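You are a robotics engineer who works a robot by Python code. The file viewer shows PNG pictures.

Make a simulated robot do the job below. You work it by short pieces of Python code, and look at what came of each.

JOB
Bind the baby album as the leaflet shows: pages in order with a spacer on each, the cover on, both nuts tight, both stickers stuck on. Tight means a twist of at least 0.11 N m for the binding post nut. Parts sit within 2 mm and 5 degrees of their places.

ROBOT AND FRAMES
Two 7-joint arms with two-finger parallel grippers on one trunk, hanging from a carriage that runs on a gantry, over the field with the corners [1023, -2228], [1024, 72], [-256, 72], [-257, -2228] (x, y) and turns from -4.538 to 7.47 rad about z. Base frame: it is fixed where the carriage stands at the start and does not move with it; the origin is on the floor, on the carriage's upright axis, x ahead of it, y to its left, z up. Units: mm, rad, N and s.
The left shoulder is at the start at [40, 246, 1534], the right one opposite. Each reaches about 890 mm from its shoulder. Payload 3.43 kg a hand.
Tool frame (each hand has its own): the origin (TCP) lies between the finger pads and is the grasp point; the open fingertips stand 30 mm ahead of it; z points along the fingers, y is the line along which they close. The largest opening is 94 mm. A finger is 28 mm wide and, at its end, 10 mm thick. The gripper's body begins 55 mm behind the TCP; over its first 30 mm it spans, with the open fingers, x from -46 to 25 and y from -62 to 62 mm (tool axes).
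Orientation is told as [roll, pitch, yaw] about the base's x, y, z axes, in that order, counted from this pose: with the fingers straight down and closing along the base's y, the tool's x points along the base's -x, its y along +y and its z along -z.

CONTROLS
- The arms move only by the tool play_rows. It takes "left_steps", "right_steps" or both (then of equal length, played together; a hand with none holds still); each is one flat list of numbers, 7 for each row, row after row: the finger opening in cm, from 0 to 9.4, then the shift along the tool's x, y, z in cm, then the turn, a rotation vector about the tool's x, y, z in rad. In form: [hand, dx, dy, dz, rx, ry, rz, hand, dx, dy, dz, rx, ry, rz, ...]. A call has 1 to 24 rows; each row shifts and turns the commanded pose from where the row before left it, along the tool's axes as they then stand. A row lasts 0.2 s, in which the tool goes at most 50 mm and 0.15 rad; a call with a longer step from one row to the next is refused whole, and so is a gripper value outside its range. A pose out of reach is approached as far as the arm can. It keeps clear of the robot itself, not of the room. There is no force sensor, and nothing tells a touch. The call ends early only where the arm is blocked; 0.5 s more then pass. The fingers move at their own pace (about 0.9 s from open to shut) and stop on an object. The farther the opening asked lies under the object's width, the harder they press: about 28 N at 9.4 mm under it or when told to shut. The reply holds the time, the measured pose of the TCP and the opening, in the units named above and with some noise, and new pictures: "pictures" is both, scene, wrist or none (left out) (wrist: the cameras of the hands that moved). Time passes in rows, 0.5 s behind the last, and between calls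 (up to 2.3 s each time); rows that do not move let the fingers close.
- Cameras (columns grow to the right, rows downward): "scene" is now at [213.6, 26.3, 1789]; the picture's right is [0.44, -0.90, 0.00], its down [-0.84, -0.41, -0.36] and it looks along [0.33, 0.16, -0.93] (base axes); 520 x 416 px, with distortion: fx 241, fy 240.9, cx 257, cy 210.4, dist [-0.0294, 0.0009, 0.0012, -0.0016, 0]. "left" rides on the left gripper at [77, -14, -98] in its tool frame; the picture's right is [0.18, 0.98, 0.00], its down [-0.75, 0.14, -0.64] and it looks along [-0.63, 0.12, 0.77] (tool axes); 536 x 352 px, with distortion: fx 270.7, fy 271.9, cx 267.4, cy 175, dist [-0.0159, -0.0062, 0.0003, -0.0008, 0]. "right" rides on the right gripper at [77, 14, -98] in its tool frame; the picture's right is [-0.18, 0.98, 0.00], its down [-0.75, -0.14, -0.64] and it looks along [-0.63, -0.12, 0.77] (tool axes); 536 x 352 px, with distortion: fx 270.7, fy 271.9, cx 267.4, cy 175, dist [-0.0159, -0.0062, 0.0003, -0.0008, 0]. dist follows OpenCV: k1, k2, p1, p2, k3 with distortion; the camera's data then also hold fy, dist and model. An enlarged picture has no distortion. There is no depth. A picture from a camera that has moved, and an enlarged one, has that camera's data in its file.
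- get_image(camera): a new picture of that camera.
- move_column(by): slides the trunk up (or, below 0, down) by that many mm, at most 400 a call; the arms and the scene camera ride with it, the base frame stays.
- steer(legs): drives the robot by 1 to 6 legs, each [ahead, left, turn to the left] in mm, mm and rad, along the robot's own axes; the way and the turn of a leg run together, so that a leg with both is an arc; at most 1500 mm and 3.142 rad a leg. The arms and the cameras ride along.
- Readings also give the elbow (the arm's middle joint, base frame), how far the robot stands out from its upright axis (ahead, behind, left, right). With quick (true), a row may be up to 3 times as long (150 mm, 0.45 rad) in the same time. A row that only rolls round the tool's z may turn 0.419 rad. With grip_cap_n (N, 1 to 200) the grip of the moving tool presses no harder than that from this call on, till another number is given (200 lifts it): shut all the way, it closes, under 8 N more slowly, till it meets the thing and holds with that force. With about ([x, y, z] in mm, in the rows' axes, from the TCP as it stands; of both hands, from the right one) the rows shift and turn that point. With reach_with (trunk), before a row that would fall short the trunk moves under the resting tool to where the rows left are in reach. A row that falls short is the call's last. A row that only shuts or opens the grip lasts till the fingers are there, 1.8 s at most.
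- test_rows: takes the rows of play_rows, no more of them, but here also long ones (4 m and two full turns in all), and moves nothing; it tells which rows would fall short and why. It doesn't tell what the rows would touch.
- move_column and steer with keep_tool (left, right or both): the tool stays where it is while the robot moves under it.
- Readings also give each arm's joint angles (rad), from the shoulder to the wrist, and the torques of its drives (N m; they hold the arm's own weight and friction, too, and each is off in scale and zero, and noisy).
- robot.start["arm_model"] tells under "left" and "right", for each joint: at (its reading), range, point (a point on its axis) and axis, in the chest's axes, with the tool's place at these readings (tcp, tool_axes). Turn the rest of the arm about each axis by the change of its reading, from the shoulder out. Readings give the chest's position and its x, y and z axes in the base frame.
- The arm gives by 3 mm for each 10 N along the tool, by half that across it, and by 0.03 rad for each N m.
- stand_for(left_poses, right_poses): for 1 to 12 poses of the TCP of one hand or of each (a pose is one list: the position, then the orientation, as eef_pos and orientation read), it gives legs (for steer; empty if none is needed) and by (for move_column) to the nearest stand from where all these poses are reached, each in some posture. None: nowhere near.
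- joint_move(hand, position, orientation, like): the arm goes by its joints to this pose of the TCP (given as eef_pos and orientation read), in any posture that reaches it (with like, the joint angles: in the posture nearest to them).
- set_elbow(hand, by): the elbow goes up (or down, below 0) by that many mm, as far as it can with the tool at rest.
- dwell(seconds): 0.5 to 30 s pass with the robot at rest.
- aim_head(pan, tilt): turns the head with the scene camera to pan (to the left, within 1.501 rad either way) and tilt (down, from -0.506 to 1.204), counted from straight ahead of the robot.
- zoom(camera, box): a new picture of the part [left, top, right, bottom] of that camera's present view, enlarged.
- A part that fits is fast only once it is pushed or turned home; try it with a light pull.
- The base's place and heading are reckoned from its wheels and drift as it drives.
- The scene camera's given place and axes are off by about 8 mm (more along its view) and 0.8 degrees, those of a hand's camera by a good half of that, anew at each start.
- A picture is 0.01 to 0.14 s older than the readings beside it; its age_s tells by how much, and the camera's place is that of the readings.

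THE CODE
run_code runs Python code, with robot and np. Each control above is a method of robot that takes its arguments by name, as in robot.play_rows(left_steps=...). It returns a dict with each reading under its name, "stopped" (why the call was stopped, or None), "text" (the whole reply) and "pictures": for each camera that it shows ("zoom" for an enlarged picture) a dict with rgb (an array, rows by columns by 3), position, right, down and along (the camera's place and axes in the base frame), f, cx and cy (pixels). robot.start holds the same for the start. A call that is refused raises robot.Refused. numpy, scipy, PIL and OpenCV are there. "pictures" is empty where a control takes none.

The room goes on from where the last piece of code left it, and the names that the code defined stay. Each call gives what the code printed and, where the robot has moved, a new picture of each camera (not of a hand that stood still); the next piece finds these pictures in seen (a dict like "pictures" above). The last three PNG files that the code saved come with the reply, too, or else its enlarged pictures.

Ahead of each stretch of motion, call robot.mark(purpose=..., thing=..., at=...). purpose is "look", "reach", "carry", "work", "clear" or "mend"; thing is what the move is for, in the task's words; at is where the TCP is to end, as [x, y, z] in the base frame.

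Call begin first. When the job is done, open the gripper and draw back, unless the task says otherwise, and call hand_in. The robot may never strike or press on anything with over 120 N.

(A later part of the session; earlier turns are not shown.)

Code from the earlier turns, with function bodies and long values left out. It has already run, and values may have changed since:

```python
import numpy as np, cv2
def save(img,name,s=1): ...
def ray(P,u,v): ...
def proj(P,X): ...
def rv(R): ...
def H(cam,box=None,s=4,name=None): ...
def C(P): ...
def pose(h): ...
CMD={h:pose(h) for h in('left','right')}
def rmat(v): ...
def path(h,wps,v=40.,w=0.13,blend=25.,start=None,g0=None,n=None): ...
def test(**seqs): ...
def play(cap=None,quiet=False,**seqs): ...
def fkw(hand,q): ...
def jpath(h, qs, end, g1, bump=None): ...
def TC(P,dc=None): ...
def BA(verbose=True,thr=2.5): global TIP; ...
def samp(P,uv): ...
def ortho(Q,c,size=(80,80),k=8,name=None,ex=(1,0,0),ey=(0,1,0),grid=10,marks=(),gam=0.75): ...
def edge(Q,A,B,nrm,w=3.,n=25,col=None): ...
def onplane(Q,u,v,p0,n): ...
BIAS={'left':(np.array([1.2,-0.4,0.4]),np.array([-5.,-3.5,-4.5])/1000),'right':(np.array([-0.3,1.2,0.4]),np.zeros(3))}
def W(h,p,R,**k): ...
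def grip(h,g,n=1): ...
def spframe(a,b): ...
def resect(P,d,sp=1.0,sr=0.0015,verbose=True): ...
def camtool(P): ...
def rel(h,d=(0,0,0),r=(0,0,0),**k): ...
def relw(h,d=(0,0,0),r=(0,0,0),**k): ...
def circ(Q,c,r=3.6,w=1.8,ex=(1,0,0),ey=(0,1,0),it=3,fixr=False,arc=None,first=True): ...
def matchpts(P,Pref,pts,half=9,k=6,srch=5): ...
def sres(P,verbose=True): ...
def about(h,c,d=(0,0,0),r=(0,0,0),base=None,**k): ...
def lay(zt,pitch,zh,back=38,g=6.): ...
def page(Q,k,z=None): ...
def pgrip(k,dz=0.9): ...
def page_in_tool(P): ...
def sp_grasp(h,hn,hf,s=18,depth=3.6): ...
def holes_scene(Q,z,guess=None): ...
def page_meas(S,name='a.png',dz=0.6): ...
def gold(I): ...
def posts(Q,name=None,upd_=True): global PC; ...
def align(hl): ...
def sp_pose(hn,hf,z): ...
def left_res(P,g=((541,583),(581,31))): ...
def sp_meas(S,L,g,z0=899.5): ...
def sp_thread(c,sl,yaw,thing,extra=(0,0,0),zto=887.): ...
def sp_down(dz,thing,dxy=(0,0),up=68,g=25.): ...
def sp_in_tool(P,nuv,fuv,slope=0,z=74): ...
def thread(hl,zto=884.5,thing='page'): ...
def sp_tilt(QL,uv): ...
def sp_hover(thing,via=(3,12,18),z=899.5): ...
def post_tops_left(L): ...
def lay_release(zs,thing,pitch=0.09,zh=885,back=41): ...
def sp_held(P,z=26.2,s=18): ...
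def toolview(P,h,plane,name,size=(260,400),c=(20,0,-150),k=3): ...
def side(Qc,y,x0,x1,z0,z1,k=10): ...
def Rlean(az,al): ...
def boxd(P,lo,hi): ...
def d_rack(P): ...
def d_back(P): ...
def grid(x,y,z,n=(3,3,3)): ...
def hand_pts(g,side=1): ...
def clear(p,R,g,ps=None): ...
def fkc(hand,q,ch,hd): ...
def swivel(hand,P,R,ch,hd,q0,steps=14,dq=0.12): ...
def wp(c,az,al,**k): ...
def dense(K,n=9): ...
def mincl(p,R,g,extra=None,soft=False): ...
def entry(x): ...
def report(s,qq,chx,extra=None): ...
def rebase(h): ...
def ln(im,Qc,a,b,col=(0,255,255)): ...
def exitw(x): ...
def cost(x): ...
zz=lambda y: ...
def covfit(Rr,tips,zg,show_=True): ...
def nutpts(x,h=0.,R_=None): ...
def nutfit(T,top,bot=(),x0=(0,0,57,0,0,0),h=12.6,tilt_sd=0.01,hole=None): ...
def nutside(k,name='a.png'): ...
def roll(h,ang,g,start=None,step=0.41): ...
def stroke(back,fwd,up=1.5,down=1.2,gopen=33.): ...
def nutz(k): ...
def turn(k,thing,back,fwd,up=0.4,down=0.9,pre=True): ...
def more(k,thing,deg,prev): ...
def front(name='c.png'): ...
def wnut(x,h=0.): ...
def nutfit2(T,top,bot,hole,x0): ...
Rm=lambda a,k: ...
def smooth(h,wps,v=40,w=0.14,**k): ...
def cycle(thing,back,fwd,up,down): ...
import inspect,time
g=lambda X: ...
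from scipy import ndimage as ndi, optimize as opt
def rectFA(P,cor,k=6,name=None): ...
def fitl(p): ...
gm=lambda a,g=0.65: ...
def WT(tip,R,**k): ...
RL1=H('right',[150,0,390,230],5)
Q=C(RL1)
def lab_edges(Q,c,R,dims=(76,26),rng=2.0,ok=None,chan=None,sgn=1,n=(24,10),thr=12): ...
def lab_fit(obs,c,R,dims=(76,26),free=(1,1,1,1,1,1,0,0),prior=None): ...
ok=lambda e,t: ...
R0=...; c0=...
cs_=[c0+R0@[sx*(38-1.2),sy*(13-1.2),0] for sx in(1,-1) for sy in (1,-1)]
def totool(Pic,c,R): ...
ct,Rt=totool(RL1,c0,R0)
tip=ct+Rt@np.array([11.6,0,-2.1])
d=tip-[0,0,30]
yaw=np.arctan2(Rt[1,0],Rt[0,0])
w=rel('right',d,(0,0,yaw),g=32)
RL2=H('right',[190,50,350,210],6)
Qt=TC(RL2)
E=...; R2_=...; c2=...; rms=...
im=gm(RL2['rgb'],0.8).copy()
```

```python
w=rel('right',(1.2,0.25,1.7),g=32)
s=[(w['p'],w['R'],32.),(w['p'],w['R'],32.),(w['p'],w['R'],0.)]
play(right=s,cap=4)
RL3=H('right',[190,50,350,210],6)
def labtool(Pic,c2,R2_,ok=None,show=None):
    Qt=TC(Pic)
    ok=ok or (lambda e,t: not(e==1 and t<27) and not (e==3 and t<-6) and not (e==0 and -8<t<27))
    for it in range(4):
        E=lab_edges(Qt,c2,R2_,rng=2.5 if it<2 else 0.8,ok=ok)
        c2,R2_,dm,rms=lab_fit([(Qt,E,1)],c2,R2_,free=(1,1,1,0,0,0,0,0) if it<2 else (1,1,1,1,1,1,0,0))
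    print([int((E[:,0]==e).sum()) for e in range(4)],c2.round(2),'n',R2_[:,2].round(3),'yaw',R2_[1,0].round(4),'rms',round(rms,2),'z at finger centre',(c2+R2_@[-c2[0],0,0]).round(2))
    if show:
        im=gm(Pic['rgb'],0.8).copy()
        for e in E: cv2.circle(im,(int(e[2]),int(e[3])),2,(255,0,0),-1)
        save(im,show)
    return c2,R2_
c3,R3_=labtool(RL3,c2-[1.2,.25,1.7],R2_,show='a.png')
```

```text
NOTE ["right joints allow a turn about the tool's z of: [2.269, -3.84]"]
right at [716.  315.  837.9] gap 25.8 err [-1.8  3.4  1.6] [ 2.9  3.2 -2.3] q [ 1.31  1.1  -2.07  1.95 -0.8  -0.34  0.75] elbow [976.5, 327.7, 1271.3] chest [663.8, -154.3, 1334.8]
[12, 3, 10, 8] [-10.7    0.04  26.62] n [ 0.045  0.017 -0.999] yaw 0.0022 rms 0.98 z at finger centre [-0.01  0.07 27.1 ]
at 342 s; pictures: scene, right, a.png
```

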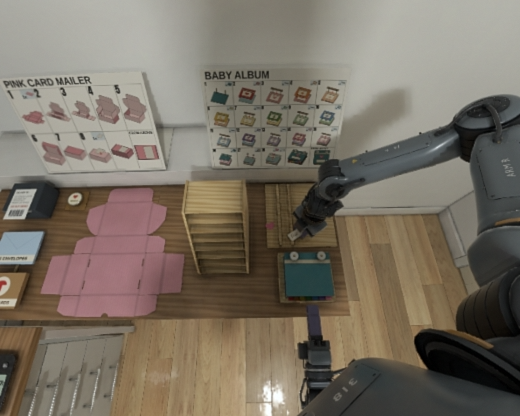

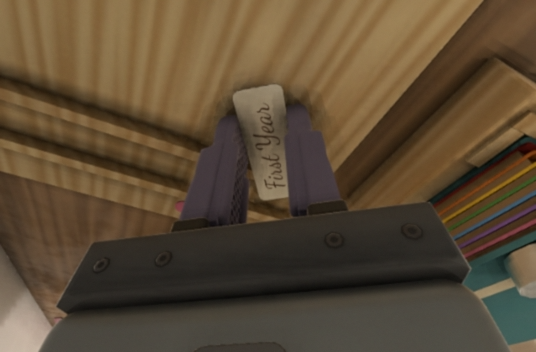

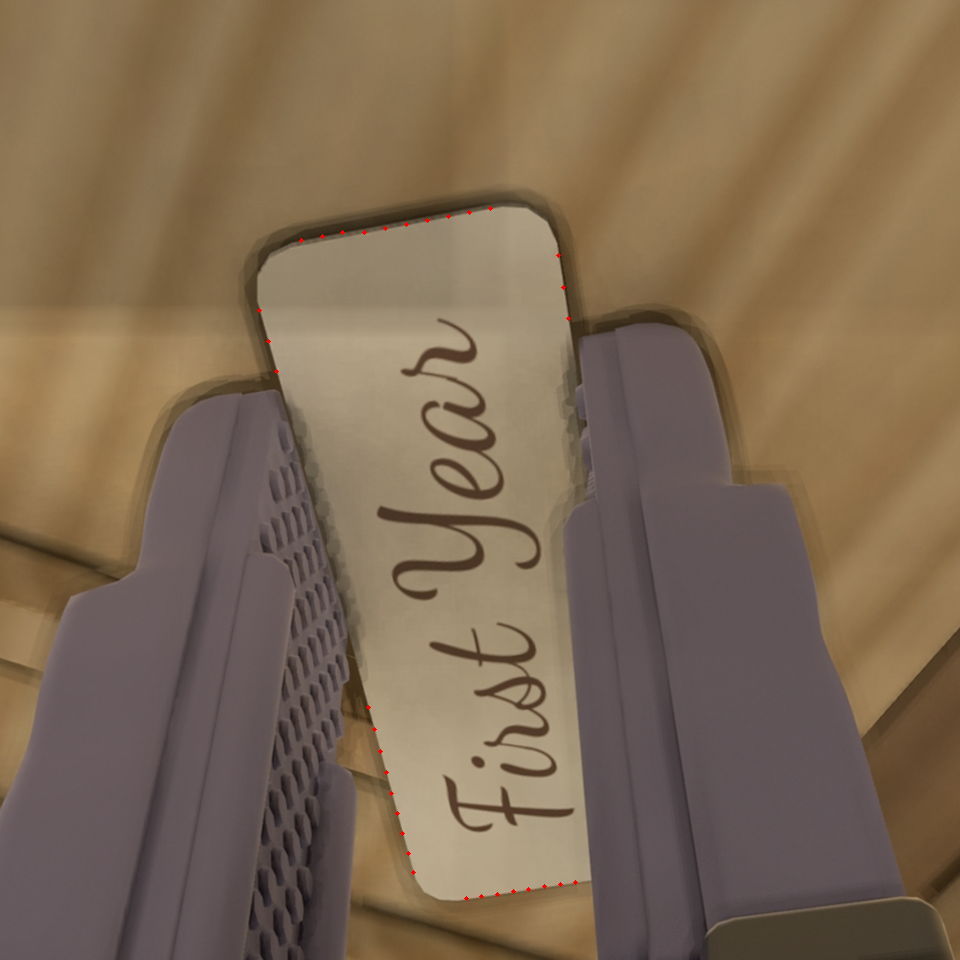

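```python
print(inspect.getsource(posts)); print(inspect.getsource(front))
SA2=H('scene',[240,180,355,320],8); QA2=sres(SA2)
ortho(QA2,(714,165,877),(170,160),6,'a.png',marks=[(674.2,210.8,877),(754.2,210.45,877)])
print(posts(QA2))
```

```text
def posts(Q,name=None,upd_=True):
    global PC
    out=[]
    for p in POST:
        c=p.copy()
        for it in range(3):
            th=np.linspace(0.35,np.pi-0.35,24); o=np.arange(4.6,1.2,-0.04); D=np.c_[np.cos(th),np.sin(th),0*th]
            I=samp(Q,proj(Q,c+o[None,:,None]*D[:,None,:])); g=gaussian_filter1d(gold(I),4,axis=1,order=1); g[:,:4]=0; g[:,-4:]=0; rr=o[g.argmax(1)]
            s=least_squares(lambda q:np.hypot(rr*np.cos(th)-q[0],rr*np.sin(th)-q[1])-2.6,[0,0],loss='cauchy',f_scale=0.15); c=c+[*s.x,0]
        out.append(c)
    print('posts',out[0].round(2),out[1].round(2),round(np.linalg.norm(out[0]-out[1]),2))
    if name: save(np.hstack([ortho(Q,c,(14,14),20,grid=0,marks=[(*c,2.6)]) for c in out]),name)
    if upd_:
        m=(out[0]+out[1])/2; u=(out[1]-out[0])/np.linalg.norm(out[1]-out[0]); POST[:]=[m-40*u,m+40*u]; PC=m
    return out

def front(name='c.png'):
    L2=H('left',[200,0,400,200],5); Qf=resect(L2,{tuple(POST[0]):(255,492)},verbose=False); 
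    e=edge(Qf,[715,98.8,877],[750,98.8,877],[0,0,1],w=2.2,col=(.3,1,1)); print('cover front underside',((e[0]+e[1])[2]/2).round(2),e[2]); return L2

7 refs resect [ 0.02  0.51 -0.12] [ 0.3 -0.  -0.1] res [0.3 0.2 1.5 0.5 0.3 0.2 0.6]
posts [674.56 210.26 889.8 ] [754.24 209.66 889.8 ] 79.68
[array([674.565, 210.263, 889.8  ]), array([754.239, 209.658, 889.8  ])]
at 342 s; pictures: a.png
```

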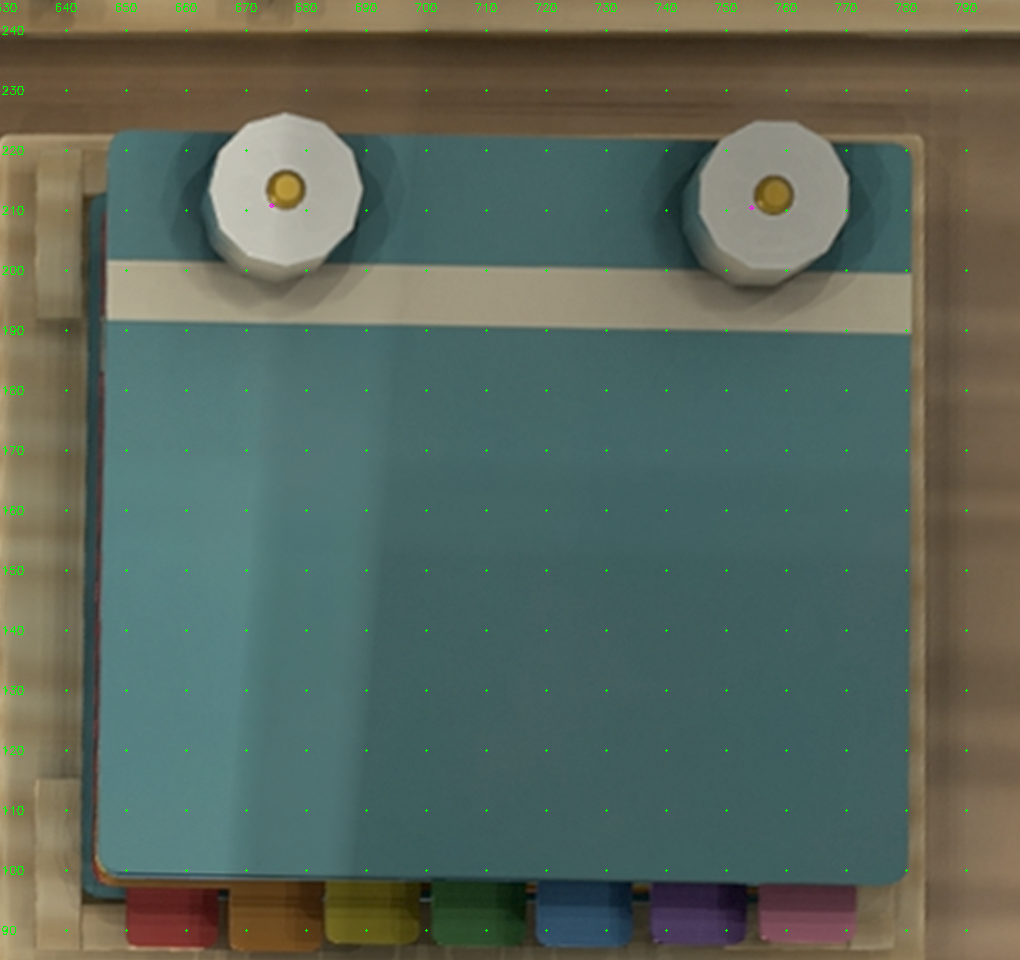

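```python
def nrmR(n,yaw_vec):
    n=np.array(n,float); n/=np.linalg.norm(n); x=np.array(yaw_vec,float); x-=n*(x@n); x/=np.linalg.norm(x); return np.stack([x,np.cross(n,x),n],1)
RLt=nrmR([0.047,0.026,-1],[1,0.002,0]); cLt=np.array([-10.7,0.04,26.9])
RCov=rmat([-0.033,0,0])@rmat([0,0,-0.014])
def forobj(c,Ro,ct,Rt,**k):
    R=Ro@Rt.T; return W('right',np.array(c,float)-R@ct,R,**k)
hov=forobj((713.3,126.2,880.9+9),RCov,cLt,RLt,g=0)
p,R=CMD['right']
s=smooth('right',[relw('right',(2,0,22),g=0,b=10),dict(p=np.array([722,285,938.]),R=R@rmat([0,0,0.2]),g=0,b=35),dict(p=hov['p']+[0,12,20],R=hov['R'],g=0,b=25),hov],v=30,w=0.13)
s=[(p+np.array([.3,0,4]),R,0.)]+s
for q in s:
    L4_=np.array([q[0]+q[1]@(cLt+RLt@[a,b,0]) for a in(38,-38) for b in(13,-13)]); print((q[0]+31.3*q[1][:,2]).round(0),'label ymin',L4_[:,1].min().round(0),'zmin',L4_[:,2].min().round(0))
test(right=s)
```

```text
[715. 311. 809.] label ymin 274.0 zmin 808.0
[716. 311. 820.] label ymin 274.0 zmin 819.0
[717. 304. 848.] label ymin 268.0 zmin 847.0
[718. 295. 876.] label ymin 262.0 zmin 875.0
[719. 277. 899.] label ymin 247.0 zmin 899.0
[720. 249. 906.] label ymin 223.0 zmin 907.0
[721. 219. 906.] label ymin 196.0 zmin 907.0
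[722. 189. 906.] label ymin 170.0 zmin 908.0
[723. 160. 905.] label ymin 144.0 zmin 908.0
[724. 131. 897.] label ymin 118.0 zmin 901.0
[724. 124. 885.] label ymin 110.0 zmin 888.0
11 rows: every row is in reach
at 342 s; pictures: scene
```

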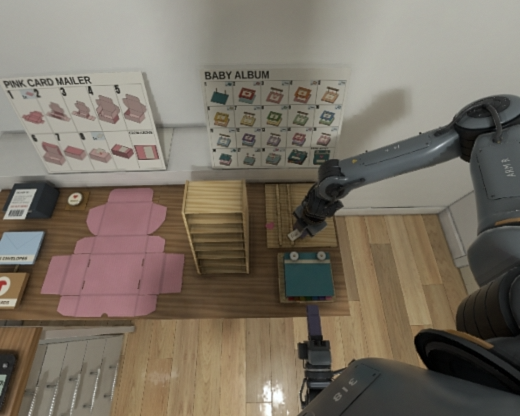

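```python
robot.mark(purpose='carry',thing='label sticker',at=list((hov['p']+BIAS['right'][0]).round(0)))
play(right=s)
RL4=H('right',[90,0,450,240],5); save(gm(RL4['rgb'],0.8),'a.png',0.7)
LL4=H('left',[200,0,360,200],6); save(gm(np.rot90(LL4['rgb'],-1).copy(),0.8),'b.png')
c4,R4_=labtool(RL4,cLt,RLt)
```

```text
NOTE ["right joints allow a turn about the tool's z of: [0.698, -5.236]"]
right at [722.5 127.6 917. ] gap 25.9 err [-0.2  2.1  0.8] [ 7.   4.3 -1.1] q [ 1.32  0.84 -2.04  2.46 -1.26 -0.54  2.2 ] elbow [896.0, 350.7, 1255.2] chest [663.5, -153.8, 1335.3]
[12, 3, 10, 8] [-10.37   0.06  26.55] n [ 0.05   0.034 -0.998] yaw -0.0005 rms 0.05 z at finger centre [-0.01  0.05 27.07]
at 345 s; pictures: scene, right, a.png, b.png
```

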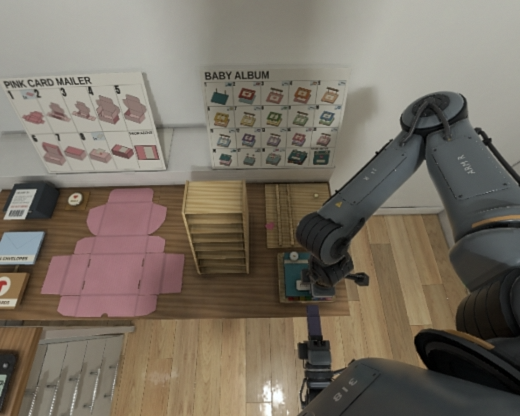

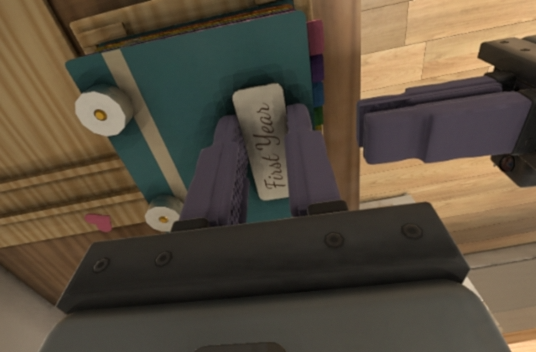

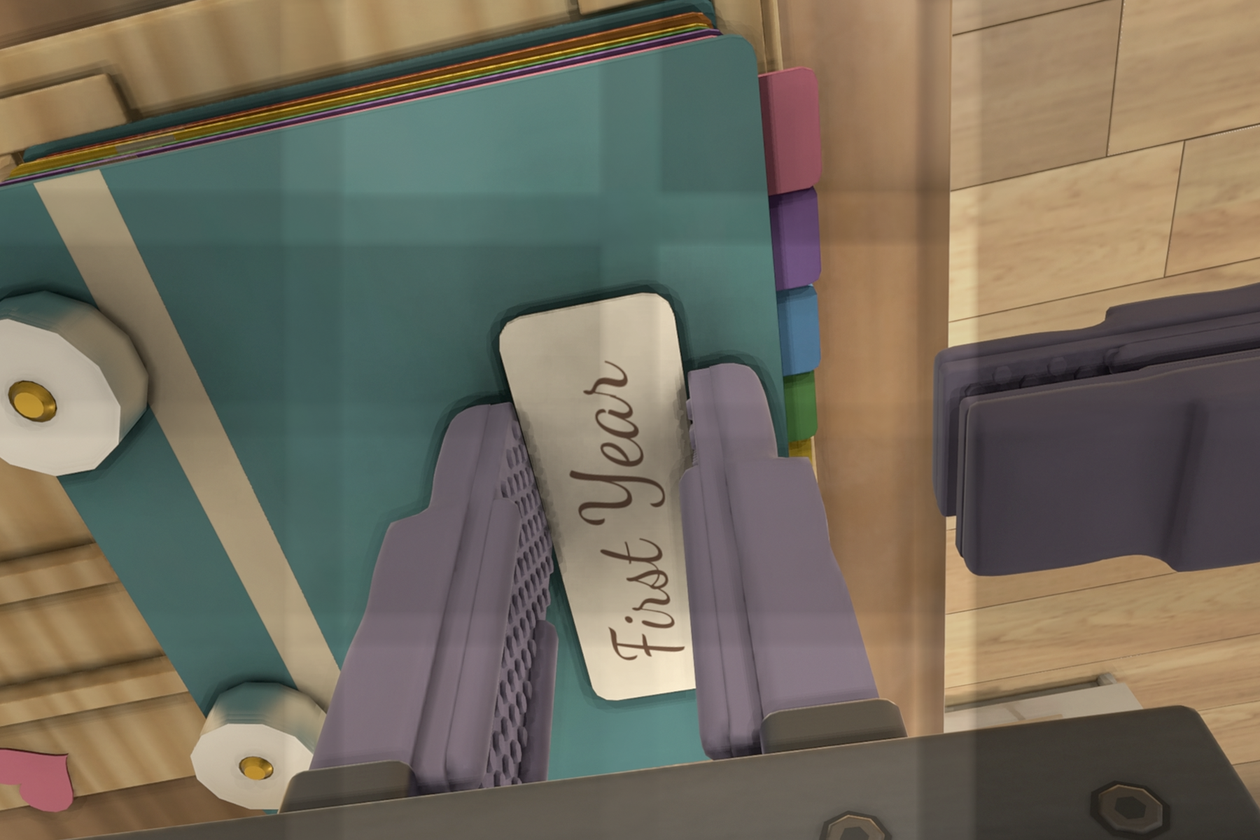

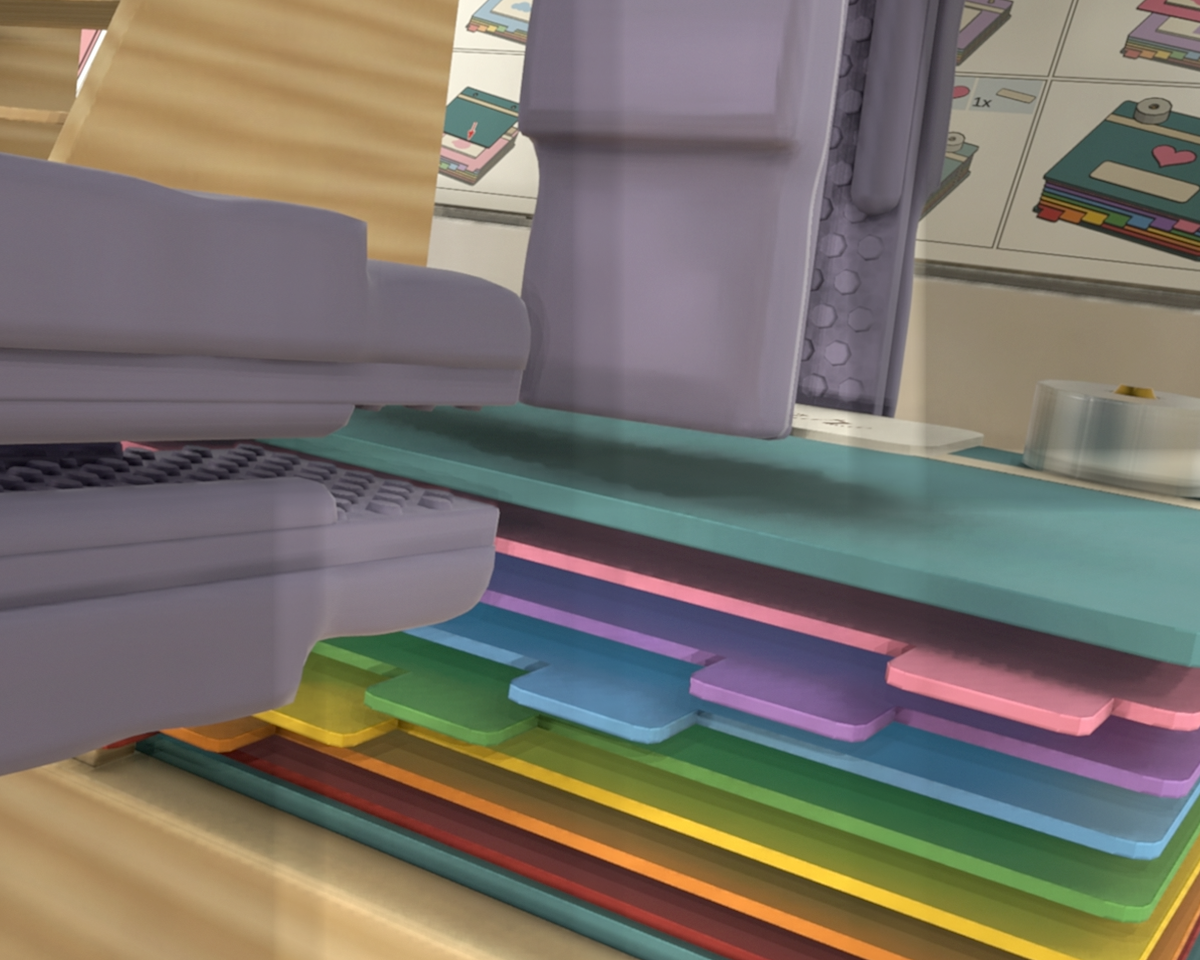

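```python
def seg_edges(Q,c,R,segs,rng=2.0,thr=10,step=3.):
    im=Q['rgb'].astype(np.float32); out=[]
    for i,(a,b) in enumerate(segs):
        a=np.array(a,float); b=np.array(b,float); d=(b-a)/np.linalg.norm(b-a); nn=np.array([d[1],-d[0],0]); ss=np.arange(-rng,rng+.001,0.04)
        for t in np.linspace(0,1,max(3,int(np.linalg.norm(b-a)/step))):
            uv=proj(Q,c+(a+t*(b-a)+ss[:,None]*nn)@R.T)
            if uv.min()<2 or uv[:,0].max()>im.shape[1]-3 or uv[:,1].max()>im.shape[0]-3: continue
            v=np.stack([ndi.map_coordinates(im[...,k],[uv[:,1],uv[:,0]],order=1) for k in range(3)],1)
            f=(v[:,1]-v[:,0])/(v.sum(1)+20)   # teal-ness
            g=np.abs(ndi.gaussian_filter1d(f,2.5,order=1,mode='nearest')); j=np.argmax(g)
            if j<4 or j>len(g)-5 or abs(f[max(j-8,0)]-f[min(j+8,len(f)-1)])<0.03: continue
            out.append((i,t,*uv[j]))
    return np.array(out)
def seg_fit(Q,E,c,R,segs,free=(1,1,1,1,1,1),pts=(),prior=None):
    free=np.array(free,bool)
    def un(z):
        x=np.zeros(6); x[free]=z; return c+x[:3],rmat(x[3:])@R
    def res(z,split=False):
        c1,R1=un(z); r=[]
        for i,sg in enumerate(segs):
            m=E[E[:,0]==i]; a,b=proj(Q,c1+np.array(sg,float)@R1.T); d=(b-a)/np.linalg.norm(b-a); r.append((m[:,2:]-a)@[-d[1],d[0]])
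        for X,uv in pts: r.append(2*(proj(Q,c1+R1@np.array(X,float))-uv))
        if prior: r.append(np.array(prior(c1,R1)))
        return r if split else np.concatenate(r)
    o=opt.least_squares(res,np.zeros(free.sum()),loss='cauchy',f_scale=0.7,x_scale=np.array([1,1,1,.01,.01,.01])[free])
    return (*un(o.x),[(len(r),round(float(np.median(r)),2) if len(r) else None) for r in res(o.x,True)])
RL5=H('right',[40,0,360,240],5); Qt=TC(RL5)
cc,Rc=totool(RL5,np.array([712.7,98.2,881.3]),RCov)
SEG=[((60,0,0),(15,0,0)),((67,8,0),(67,88,0)),((67,104,0),(67,118,0)),((64,92,0),(-25,92,0)),((64,102,0),(54,102,0)),((15,102,0),(-30,102,0)),((5,124,0),(-40,124,0))]
for it in range(4):
    E=seg_edges(Qt,cc,Rc,SEG,rng=3 if it<2 else 0.8)
    cc,Rc,rr=seg_fit(Qt,E,cc,Rc,SEG,free=(1,1,1,0,0,1) if it<2 else (1,1,1,1,1,1)); print(cc.round(2),Rc[:,2].round(3),Rc[1,0].round(4),rr)
im=gm(RL5['rgb'],0.8).copy()
for e in E: cv2.circle(im,(int(e[2]),int(e[3])),2,(255,0,0),-1)
for sx in(40,-40):
    u=proj(Qt,cc+Rc@[sx,112,13.5]); cv2.circle(im,(int(u[0]),int(u[1])),3,(255,0,255),-1)
save(im,'a.png',0.8)
print('label in cover frame',(Rc.T@(c4-cc)).round(2),rv(Rc.T@R4_).round(3))
```

```text
[-8.76 28.58 37.15] [ 0.047  0.024 -0.999] 0.002 [(11, 0.03), (25, 0.26), (4, -33.1), (29, -0.52), (3, 0.08), (15, 1.95), (14, -0.02)]
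[-8.86 28.53 37.23] [ 0.047  0.024 -0.999] 0.0033 [(10, 0.02), (23, 0.27), (3, -33.42), (28, -0.16), (2, 0.61), (15, 1.83), (15, -0.14)]
[-8.5  28.77 36.19] [ 0.061  0.017 -0.998] -0.0029 [(11, 0.01), (26, -0.01), (1, 10.94), (28, -0.1), (2, 1.85), (15, 1.62), (14, -0.22)]
[-8.51 28.77 36.18] [ 0.062  0.017 -0.998] -0.0028 [(11, -0.08), (26, 0.01), (0, None), (28, -0.06), (3, 1.91), (15, 1.62), (14, -0.26)]
label in cover frame [-2.38 28.88  9.01] [ 0.017 -0.011 -0.002]
at 345 s; pictures: a.png
```

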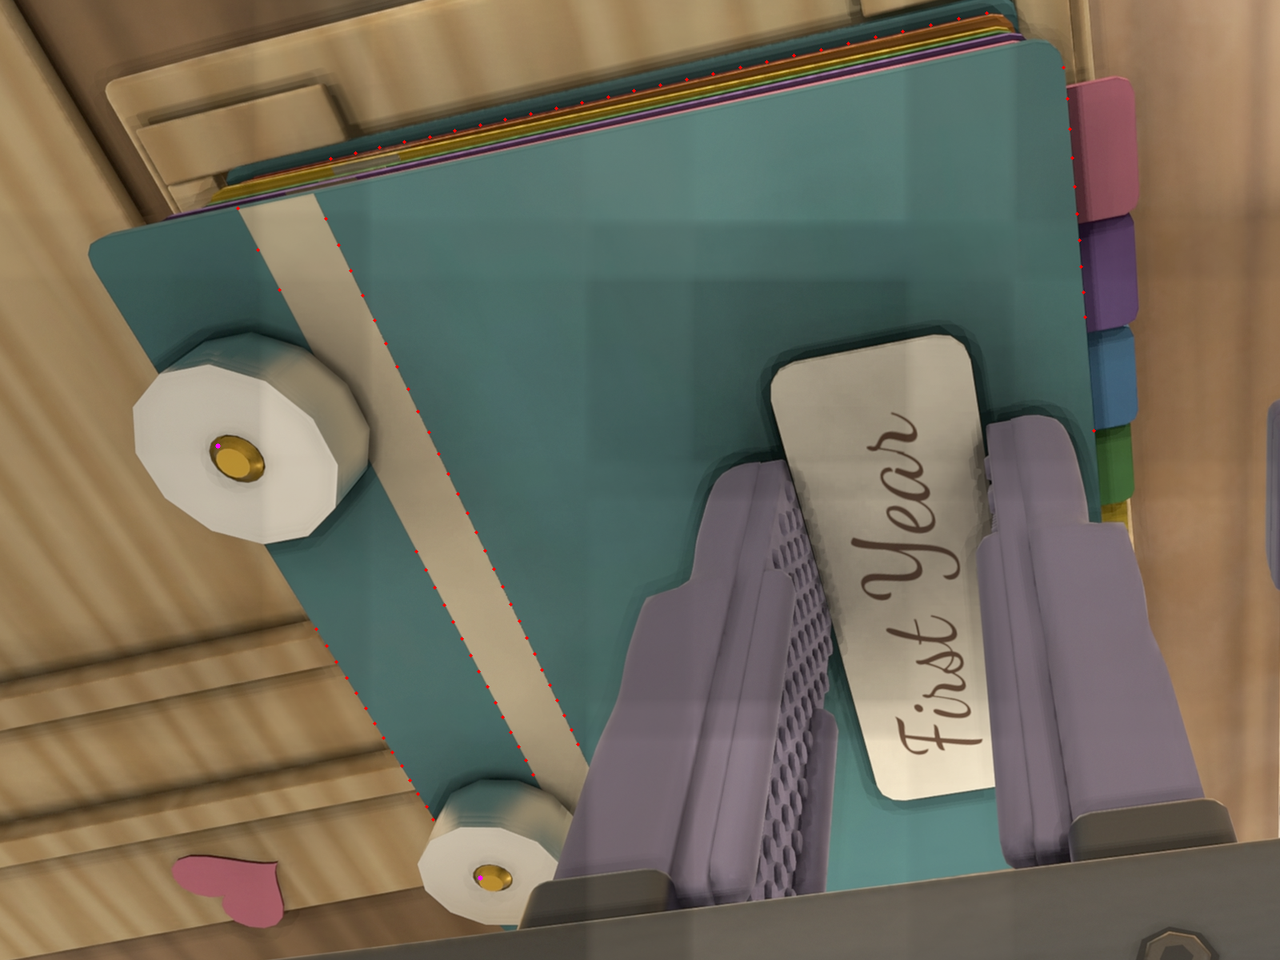

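```python
cc=cc+Rc@[-2.4,0,0]
for it in range(4):
    E=seg_edges(Qt,cc,Rc,SEG,rng=1.0 if it<2 else 0.6)
    cc,Rc,rr=seg_fit(Qt,E,cc,Rc,SEG); print(cc.round(2),Rc[:,2].round(3),Rc[1,0].round(4),rr)
im=gm(RL5['rgb'],0.8).copy()
for e in E: cv2.circle(im,(int(e[2]),int(e[3])),2,(255,0,0),-1)
for sx in(40,-40):
    u=proj(Qt,cc+Rc@[sx,112,13.5]); cv2.circle(im,(int(u[0]),int(u[1])),3,(255,0,255),-1)
save(im,'a.png',0.8)
print('label in cover frame',(Rc.T@(c4-cc)).round(2),rv(Rc.T@R4_).round(3))
# posts seen in the cover frame
for u,v in [(233/.8,461.5/.8),(491/.8,878/.8)]:
    d=Rc.T@ray(Qt,u,v); o=Rc.T@(Qt['position']-cc); print([ (o+d*(z-o[2])/d[2]).round(1) for z in (12.5,13.5,14.5)])
```

```text
[-12.15  28.36  37.31] [ 0.044  0.024 -0.999] 0.0068 [(10, 0.02), (24, 0.17), (4, 0.24), (29, -0.06), (3, 1.5), (15, 1.69), (13, -0.13)]
[-12.12  28.38  37.28] [ 0.045  0.024 -0.999] 0.0064 [(11, 0.04), (25, -0.09), (4, 0.56), (29, -0.19), (3, 1.42), (15, 1.7), (13, -0.19)]
[-12.11  28.38  37.24] [ 0.045  0.024 -0.999] 0.0063 [(11, -0.01), (26, -0.0), (4, 0.57), (29, -0.02), (3, 1.42), (15, 1.7), (13, -0.21)]
[-12.11  28.38  37.25] [ 0.045  0.024 -0.999] 0.0063 [(11, 0.0), (26, -0.03), (4, 0.67), (29, -0.01), (3, 1.43), (15, 1.74), (13, -0.04)]
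label in cover frame [ 1.08 28.58 10.1 ] [0.011 0.006 0.007]
[array([ 40.2, 112. ,  12.5]), array([ 40.6, 111.3,  13.5]), array([ 40.9, 110.6,  14.5])]
[array([-39.7, 111.2,  12.5]), array([-38.7, 110.5,  13.5]), array([-37.8, 109.8,  14.5])]
at 345 s; pictures: a.png
```

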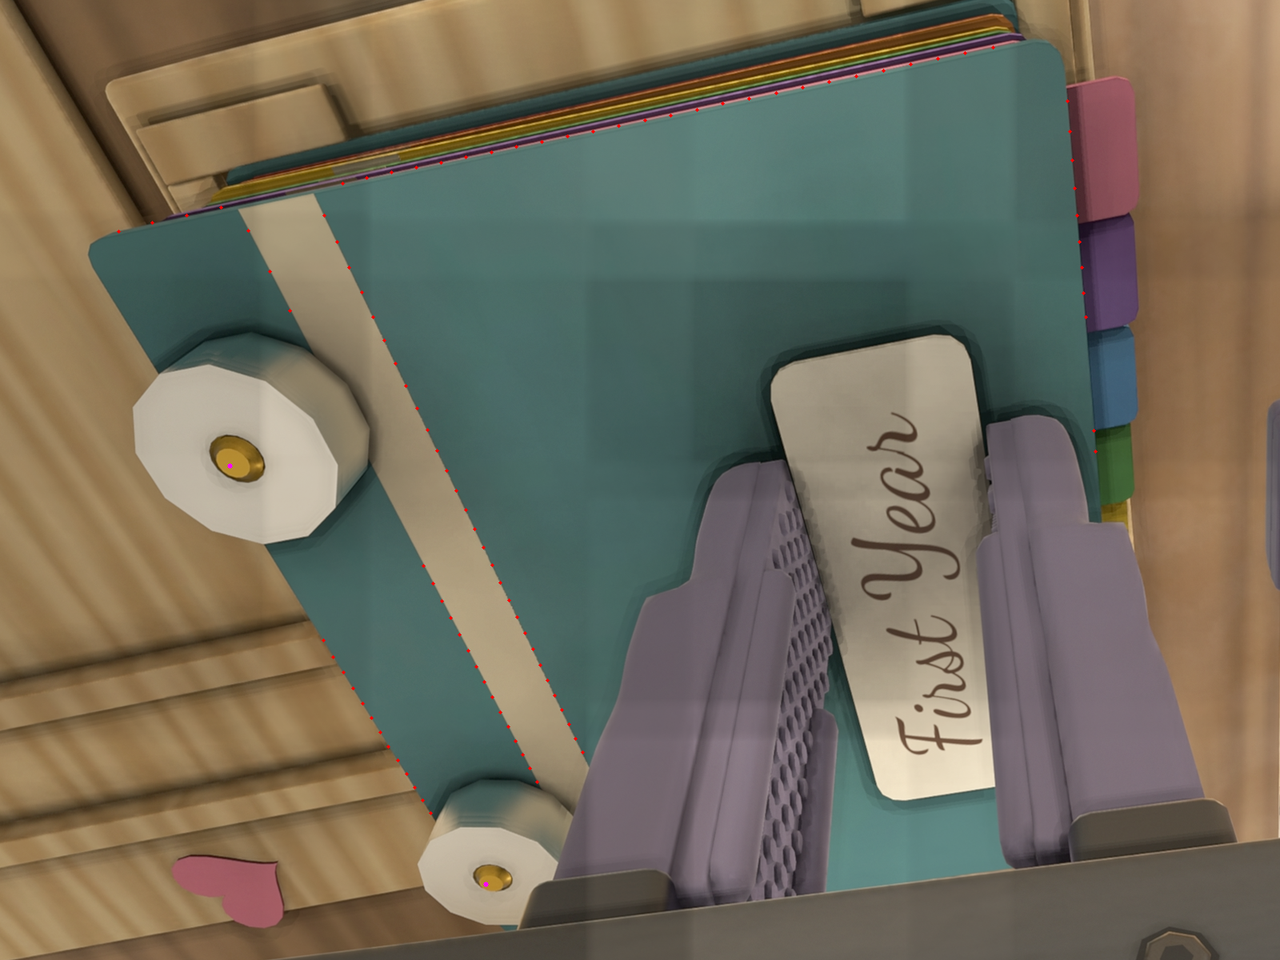

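```python
def objmove(cobj_t,Rc_t,dpos,drot,**k):
    "move held object (centre cobj_t in tool frame) by dpos, drot given in the cover frame (Rc_t in tool frame)"
    M=rmat(Rc_t@np.array(drot,float)); d=cobj_t+Rc_t@np.array(dpos,float)-M@cobj_t
    return rel('right',d,rv(M),**k)
w=objmove(c4,Rc,(-0.95,-0.55,-5.4),(-0.008,0,-0.006),g=0)
play(right=path('right',[w],v=3.))
def covfit(Pic,cc,Rc,SEG=SEG,show=None):
    Qt=TC(Pic)
    for it in range(4):
        E=seg_edges(Qt,cc,Rc,SEG,rng=1.1 if it<2 else 0.6)
        cc,Rc,rr=seg_fit(Qt,E,cc,Rc,SEG)
    print('cover',cc.round(2),Rc[:,2].round(3),rr)
    if show:
        im=gm(Pic['rgb'],0.8).copy()
        for e in E: cv2.circle(im,(int(e[2]),int(e[3])),2,(255,0,0),-1)
        save(im,show,0.7)
    return cc,Rc
RL6=H('right',[40,0,360,240],5)
cc6,Rc6=covfit(RL6,cc+Rc@[0.95,.55,5.4],Rc,show='a.png'); c6,R6_=labtool(RL6,c4,R4_)
print('label in cover frame',(Rc6.T@(c6-cc6)).round(2),rv(Rc6.T@R6_).round(3))
LL6=H('left',[230,0,330,140],6); save(gm(np.rot90(LL6['rgb'],-1).copy(),0.8),'b.png')
```

```text
NOTE ["right joints allow a turn about the tool's z of: [0.873, -5.236]"]
right at [720.5 128.2 912.1] gap 25.9 err [-1.3  3.3  1.3] [ 3.1  5.5 -5.6] q [ 1.31  0.84 -2.04  2.44 -1.24 -0.54  2.18] elbow [894.1, 349.0, 1259.4] chest [663.5, -153.9, 1335.2]
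cover [-10.1   27.33  35.46] [ 0.039  0.08  -0.996] [(10, 0.11), (26, -0.0), (4, -0.91), (27, -0.01), (0, None), (15, -0.01), (0, None)]
[12, 3, 10, 8] [-10.38   0.06  26.55] n [ 0.051  0.035 -0.998] yaw -0.0004 rms 0.0 z at finger centre [-0.01  0.05 27.08]
label in cover frame [-0.67 27.9   6.68] [-0.046  0.012  0.001]
at 352 s; pictures: scene, right, a.png, b.png
```

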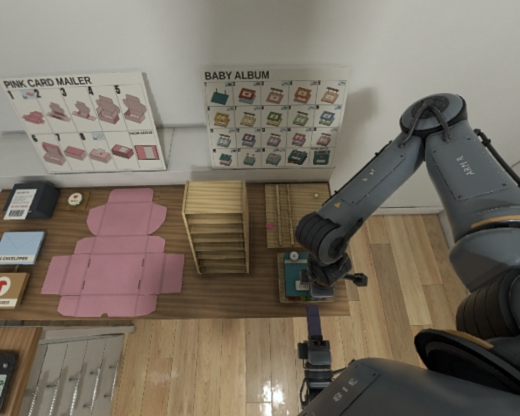

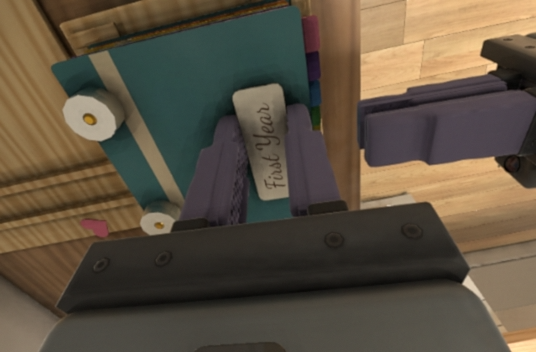

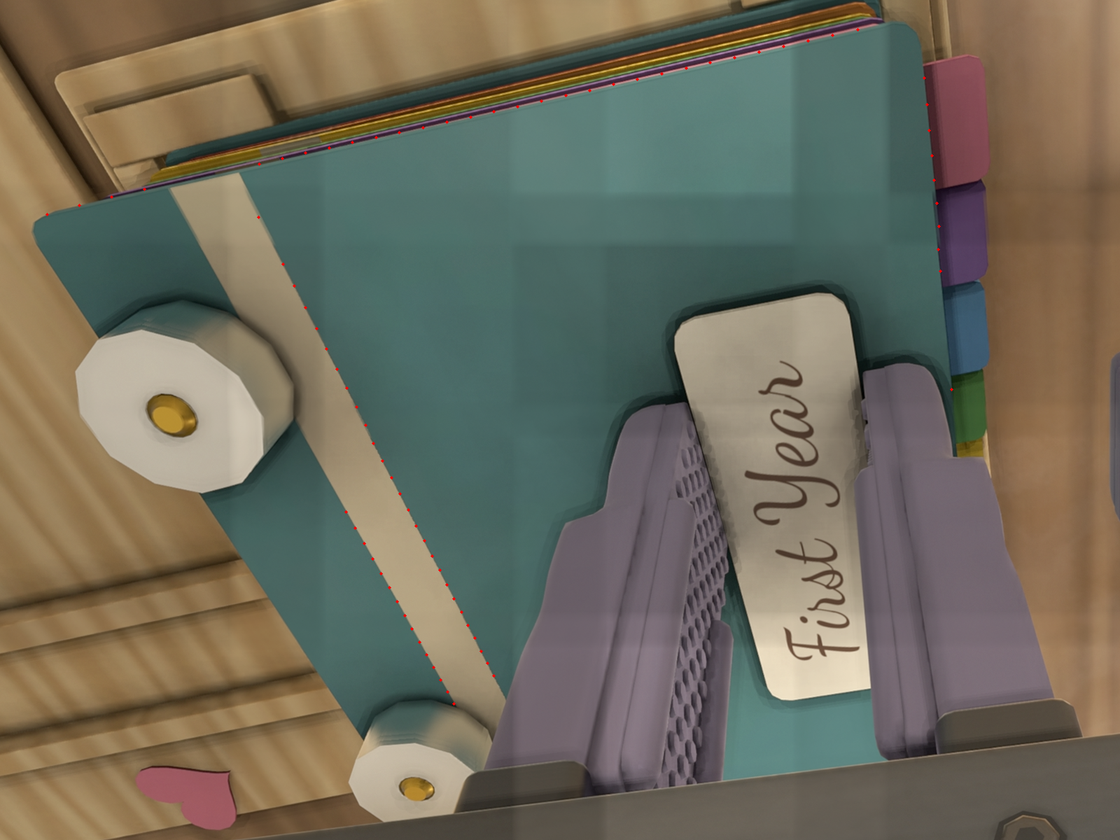

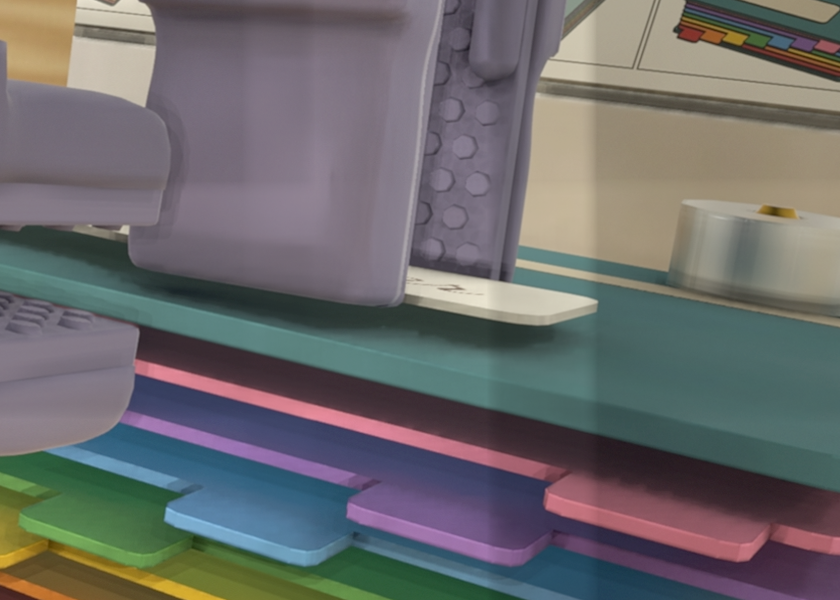

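```python
Qt=TC(RL6); cc6=cc+Rc@[0.95,.55,5.4]; Rc6=Rc
S2_=[SEG[i] for i in (0,3,5,6)]
for it in range(3):
    E=seg_edges(Qt,cc6,Rc6,S2_,rng=3); cc6,Rc6,rr=seg_fit(Qt,E,cc6,Rc6,S2_,free=(0,1,1,1,0,1)); print(rr)
cc6,Rc6=covfit(RL6,cc6,Rc6,show='a.png')
print('label in cover frame',(Rc6.T@(c6-cc6)).round(2),rv(Rc6.T@R6_).round(3))
print([round(float((Rc6.T@(np.array([a,b,30])-cc6))[2]),2) for a in(14,-14) for b in(23,-23)])
```

```text
[(11, 0.32), (29, -0.38), (15, 0.83), (13, -0.2)]
[(11, 0.39), (29, -0.43), (15, 1.05), (13, -0.23)]
[(11, 0.45), (29, -0.33), (15, 1.1), (13, -0.04)]
cover [-9.57 27.39 31.68] [ 0.049  0.036 -0.998] [(11, -0.02), (26, 0.02), (4, -0.32), (29, -0.39), (3, 0.67), (15, 1.62), (13, -0.31)]
label in cover frame [-0.95 27.5   4.1 ] [-0.002  0.002 -0.004]
[2.68, 1.02, 1.3, -0.36]
at 352 s; pictures: a.png
```

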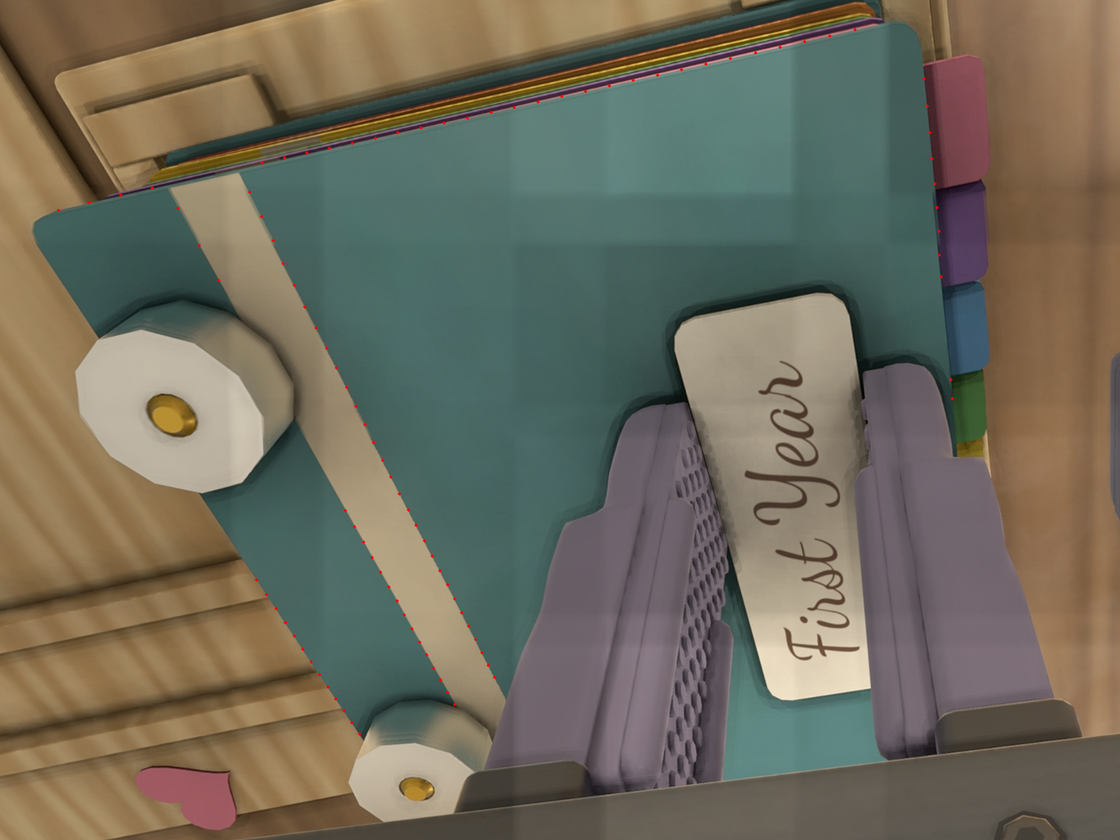

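```python
w=objmove(c6,Rc6,(1.15,0.5,0.0),(0,0,0.002),g=0)
play(right=[(w['p'],w['R'],0.)])
RL7=H('right',[40,0,360,240],5)
def covfit2(Pic,cc6,Rc6,show=None,SEG=SEG,first=(0,3,5,6),free=(0,1,1,1,0,1)):
    Qt=TC(Pic); S2_=[SEG[i] for i in first]
    for it in range(3):
        E=seg_edges(Qt,cc6,Rc6,S2_,rng=3); cc6,Rc6,rr=seg_fit(Qt,E,cc6,Rc6,S2_,free=free)
    return covfit(Pic,cc6,Rc6,SEG=SEG,show=show)
cc7,Rc7=covfit2(RL7,cc6-Rc6@[0.9,.4,0],Rc6,show='a.png'); c7,R7_=labtool(RL7,c6,R6_)
print('label in cover frame',(Rc7.T@(c7-cc7)).round(2),rv(Rc7.T@R7_).round(3))
```

```text
NOTE ["right joints allow a turn about the tool's z of: [0.873, -5.236]"]
right at [721.4 127.7 913. ] gap 25.9 err [-1.6  2.3  2.2] [ 3.   5.4 -5.6] q [ 1.31  0.85 -2.04  2.44 -1.24 -0.54  2.18] elbow [896.3, 348.4, 1260.3] chest [663.5, -153.9, 1335.2]
cover [-9.97 26.76 32.76] [ 0.043  0.042 -0.998] [(10, 0.03), (26, -0.01), (4, -0.44), (29, -0.02), (3, 1.77), (15, 1.81), (13, -0.01)]
[12, 3, 10, 8] [-10.37   0.06  26.53] n [ 0.051  0.033 -0.998] yaw -0.0004 rms 0.0 z at finger centre [-0.01  0.06 27.06]
label in cover frame [-0.38 26.94  5.08] [-0.008  0.008 -0.011]
at 359 s; pictures: scene, a.png
```

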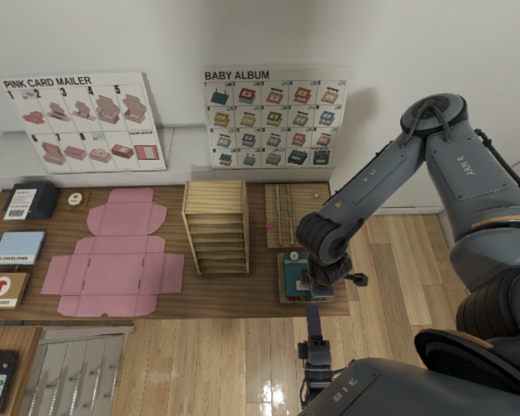

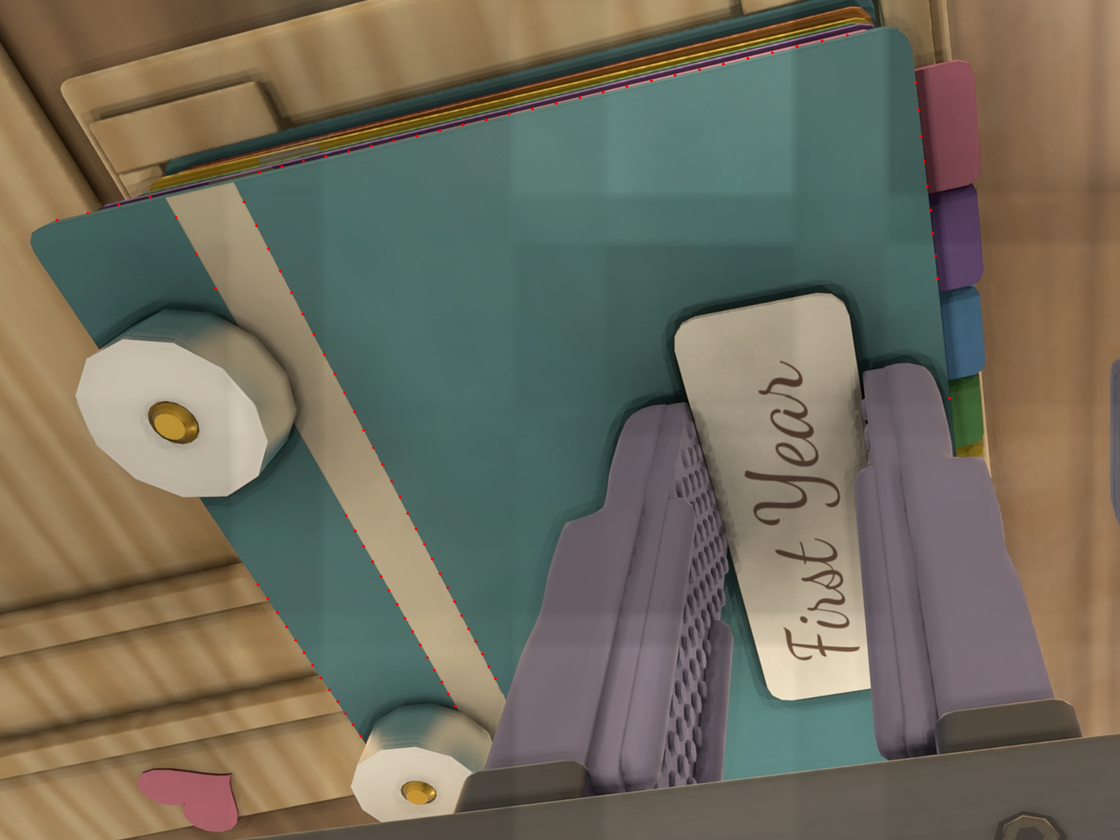

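```python
ims=[]
for Pic,cc_,Rc_ in [(RL5,cc,Rc),(RL6,cc6,Rc6),(RL7,cc7,Rc7)]:
    Qt=TC(Pic)
    ims.append(np.vstack([ortho(Qt,cc_+Rc_@[sx,112,11.5],(34,34),11,ex=Rc_[:,0],ey=Rc_[:,1],grid=0) for sx in(40,-40)]))
    print(Pic['ST'].get('time'))
ims.append(np.vstack([ortho(QA2,(sx,210,888.3),(34,34),11,grid=0) for sx in(754.2,674.4)]))
save(np.hstack([ims[3]]+ims[:3]),'a.png')
```

```text
344.9
345.6
354.9
at 359 s; pictures: a.png
```

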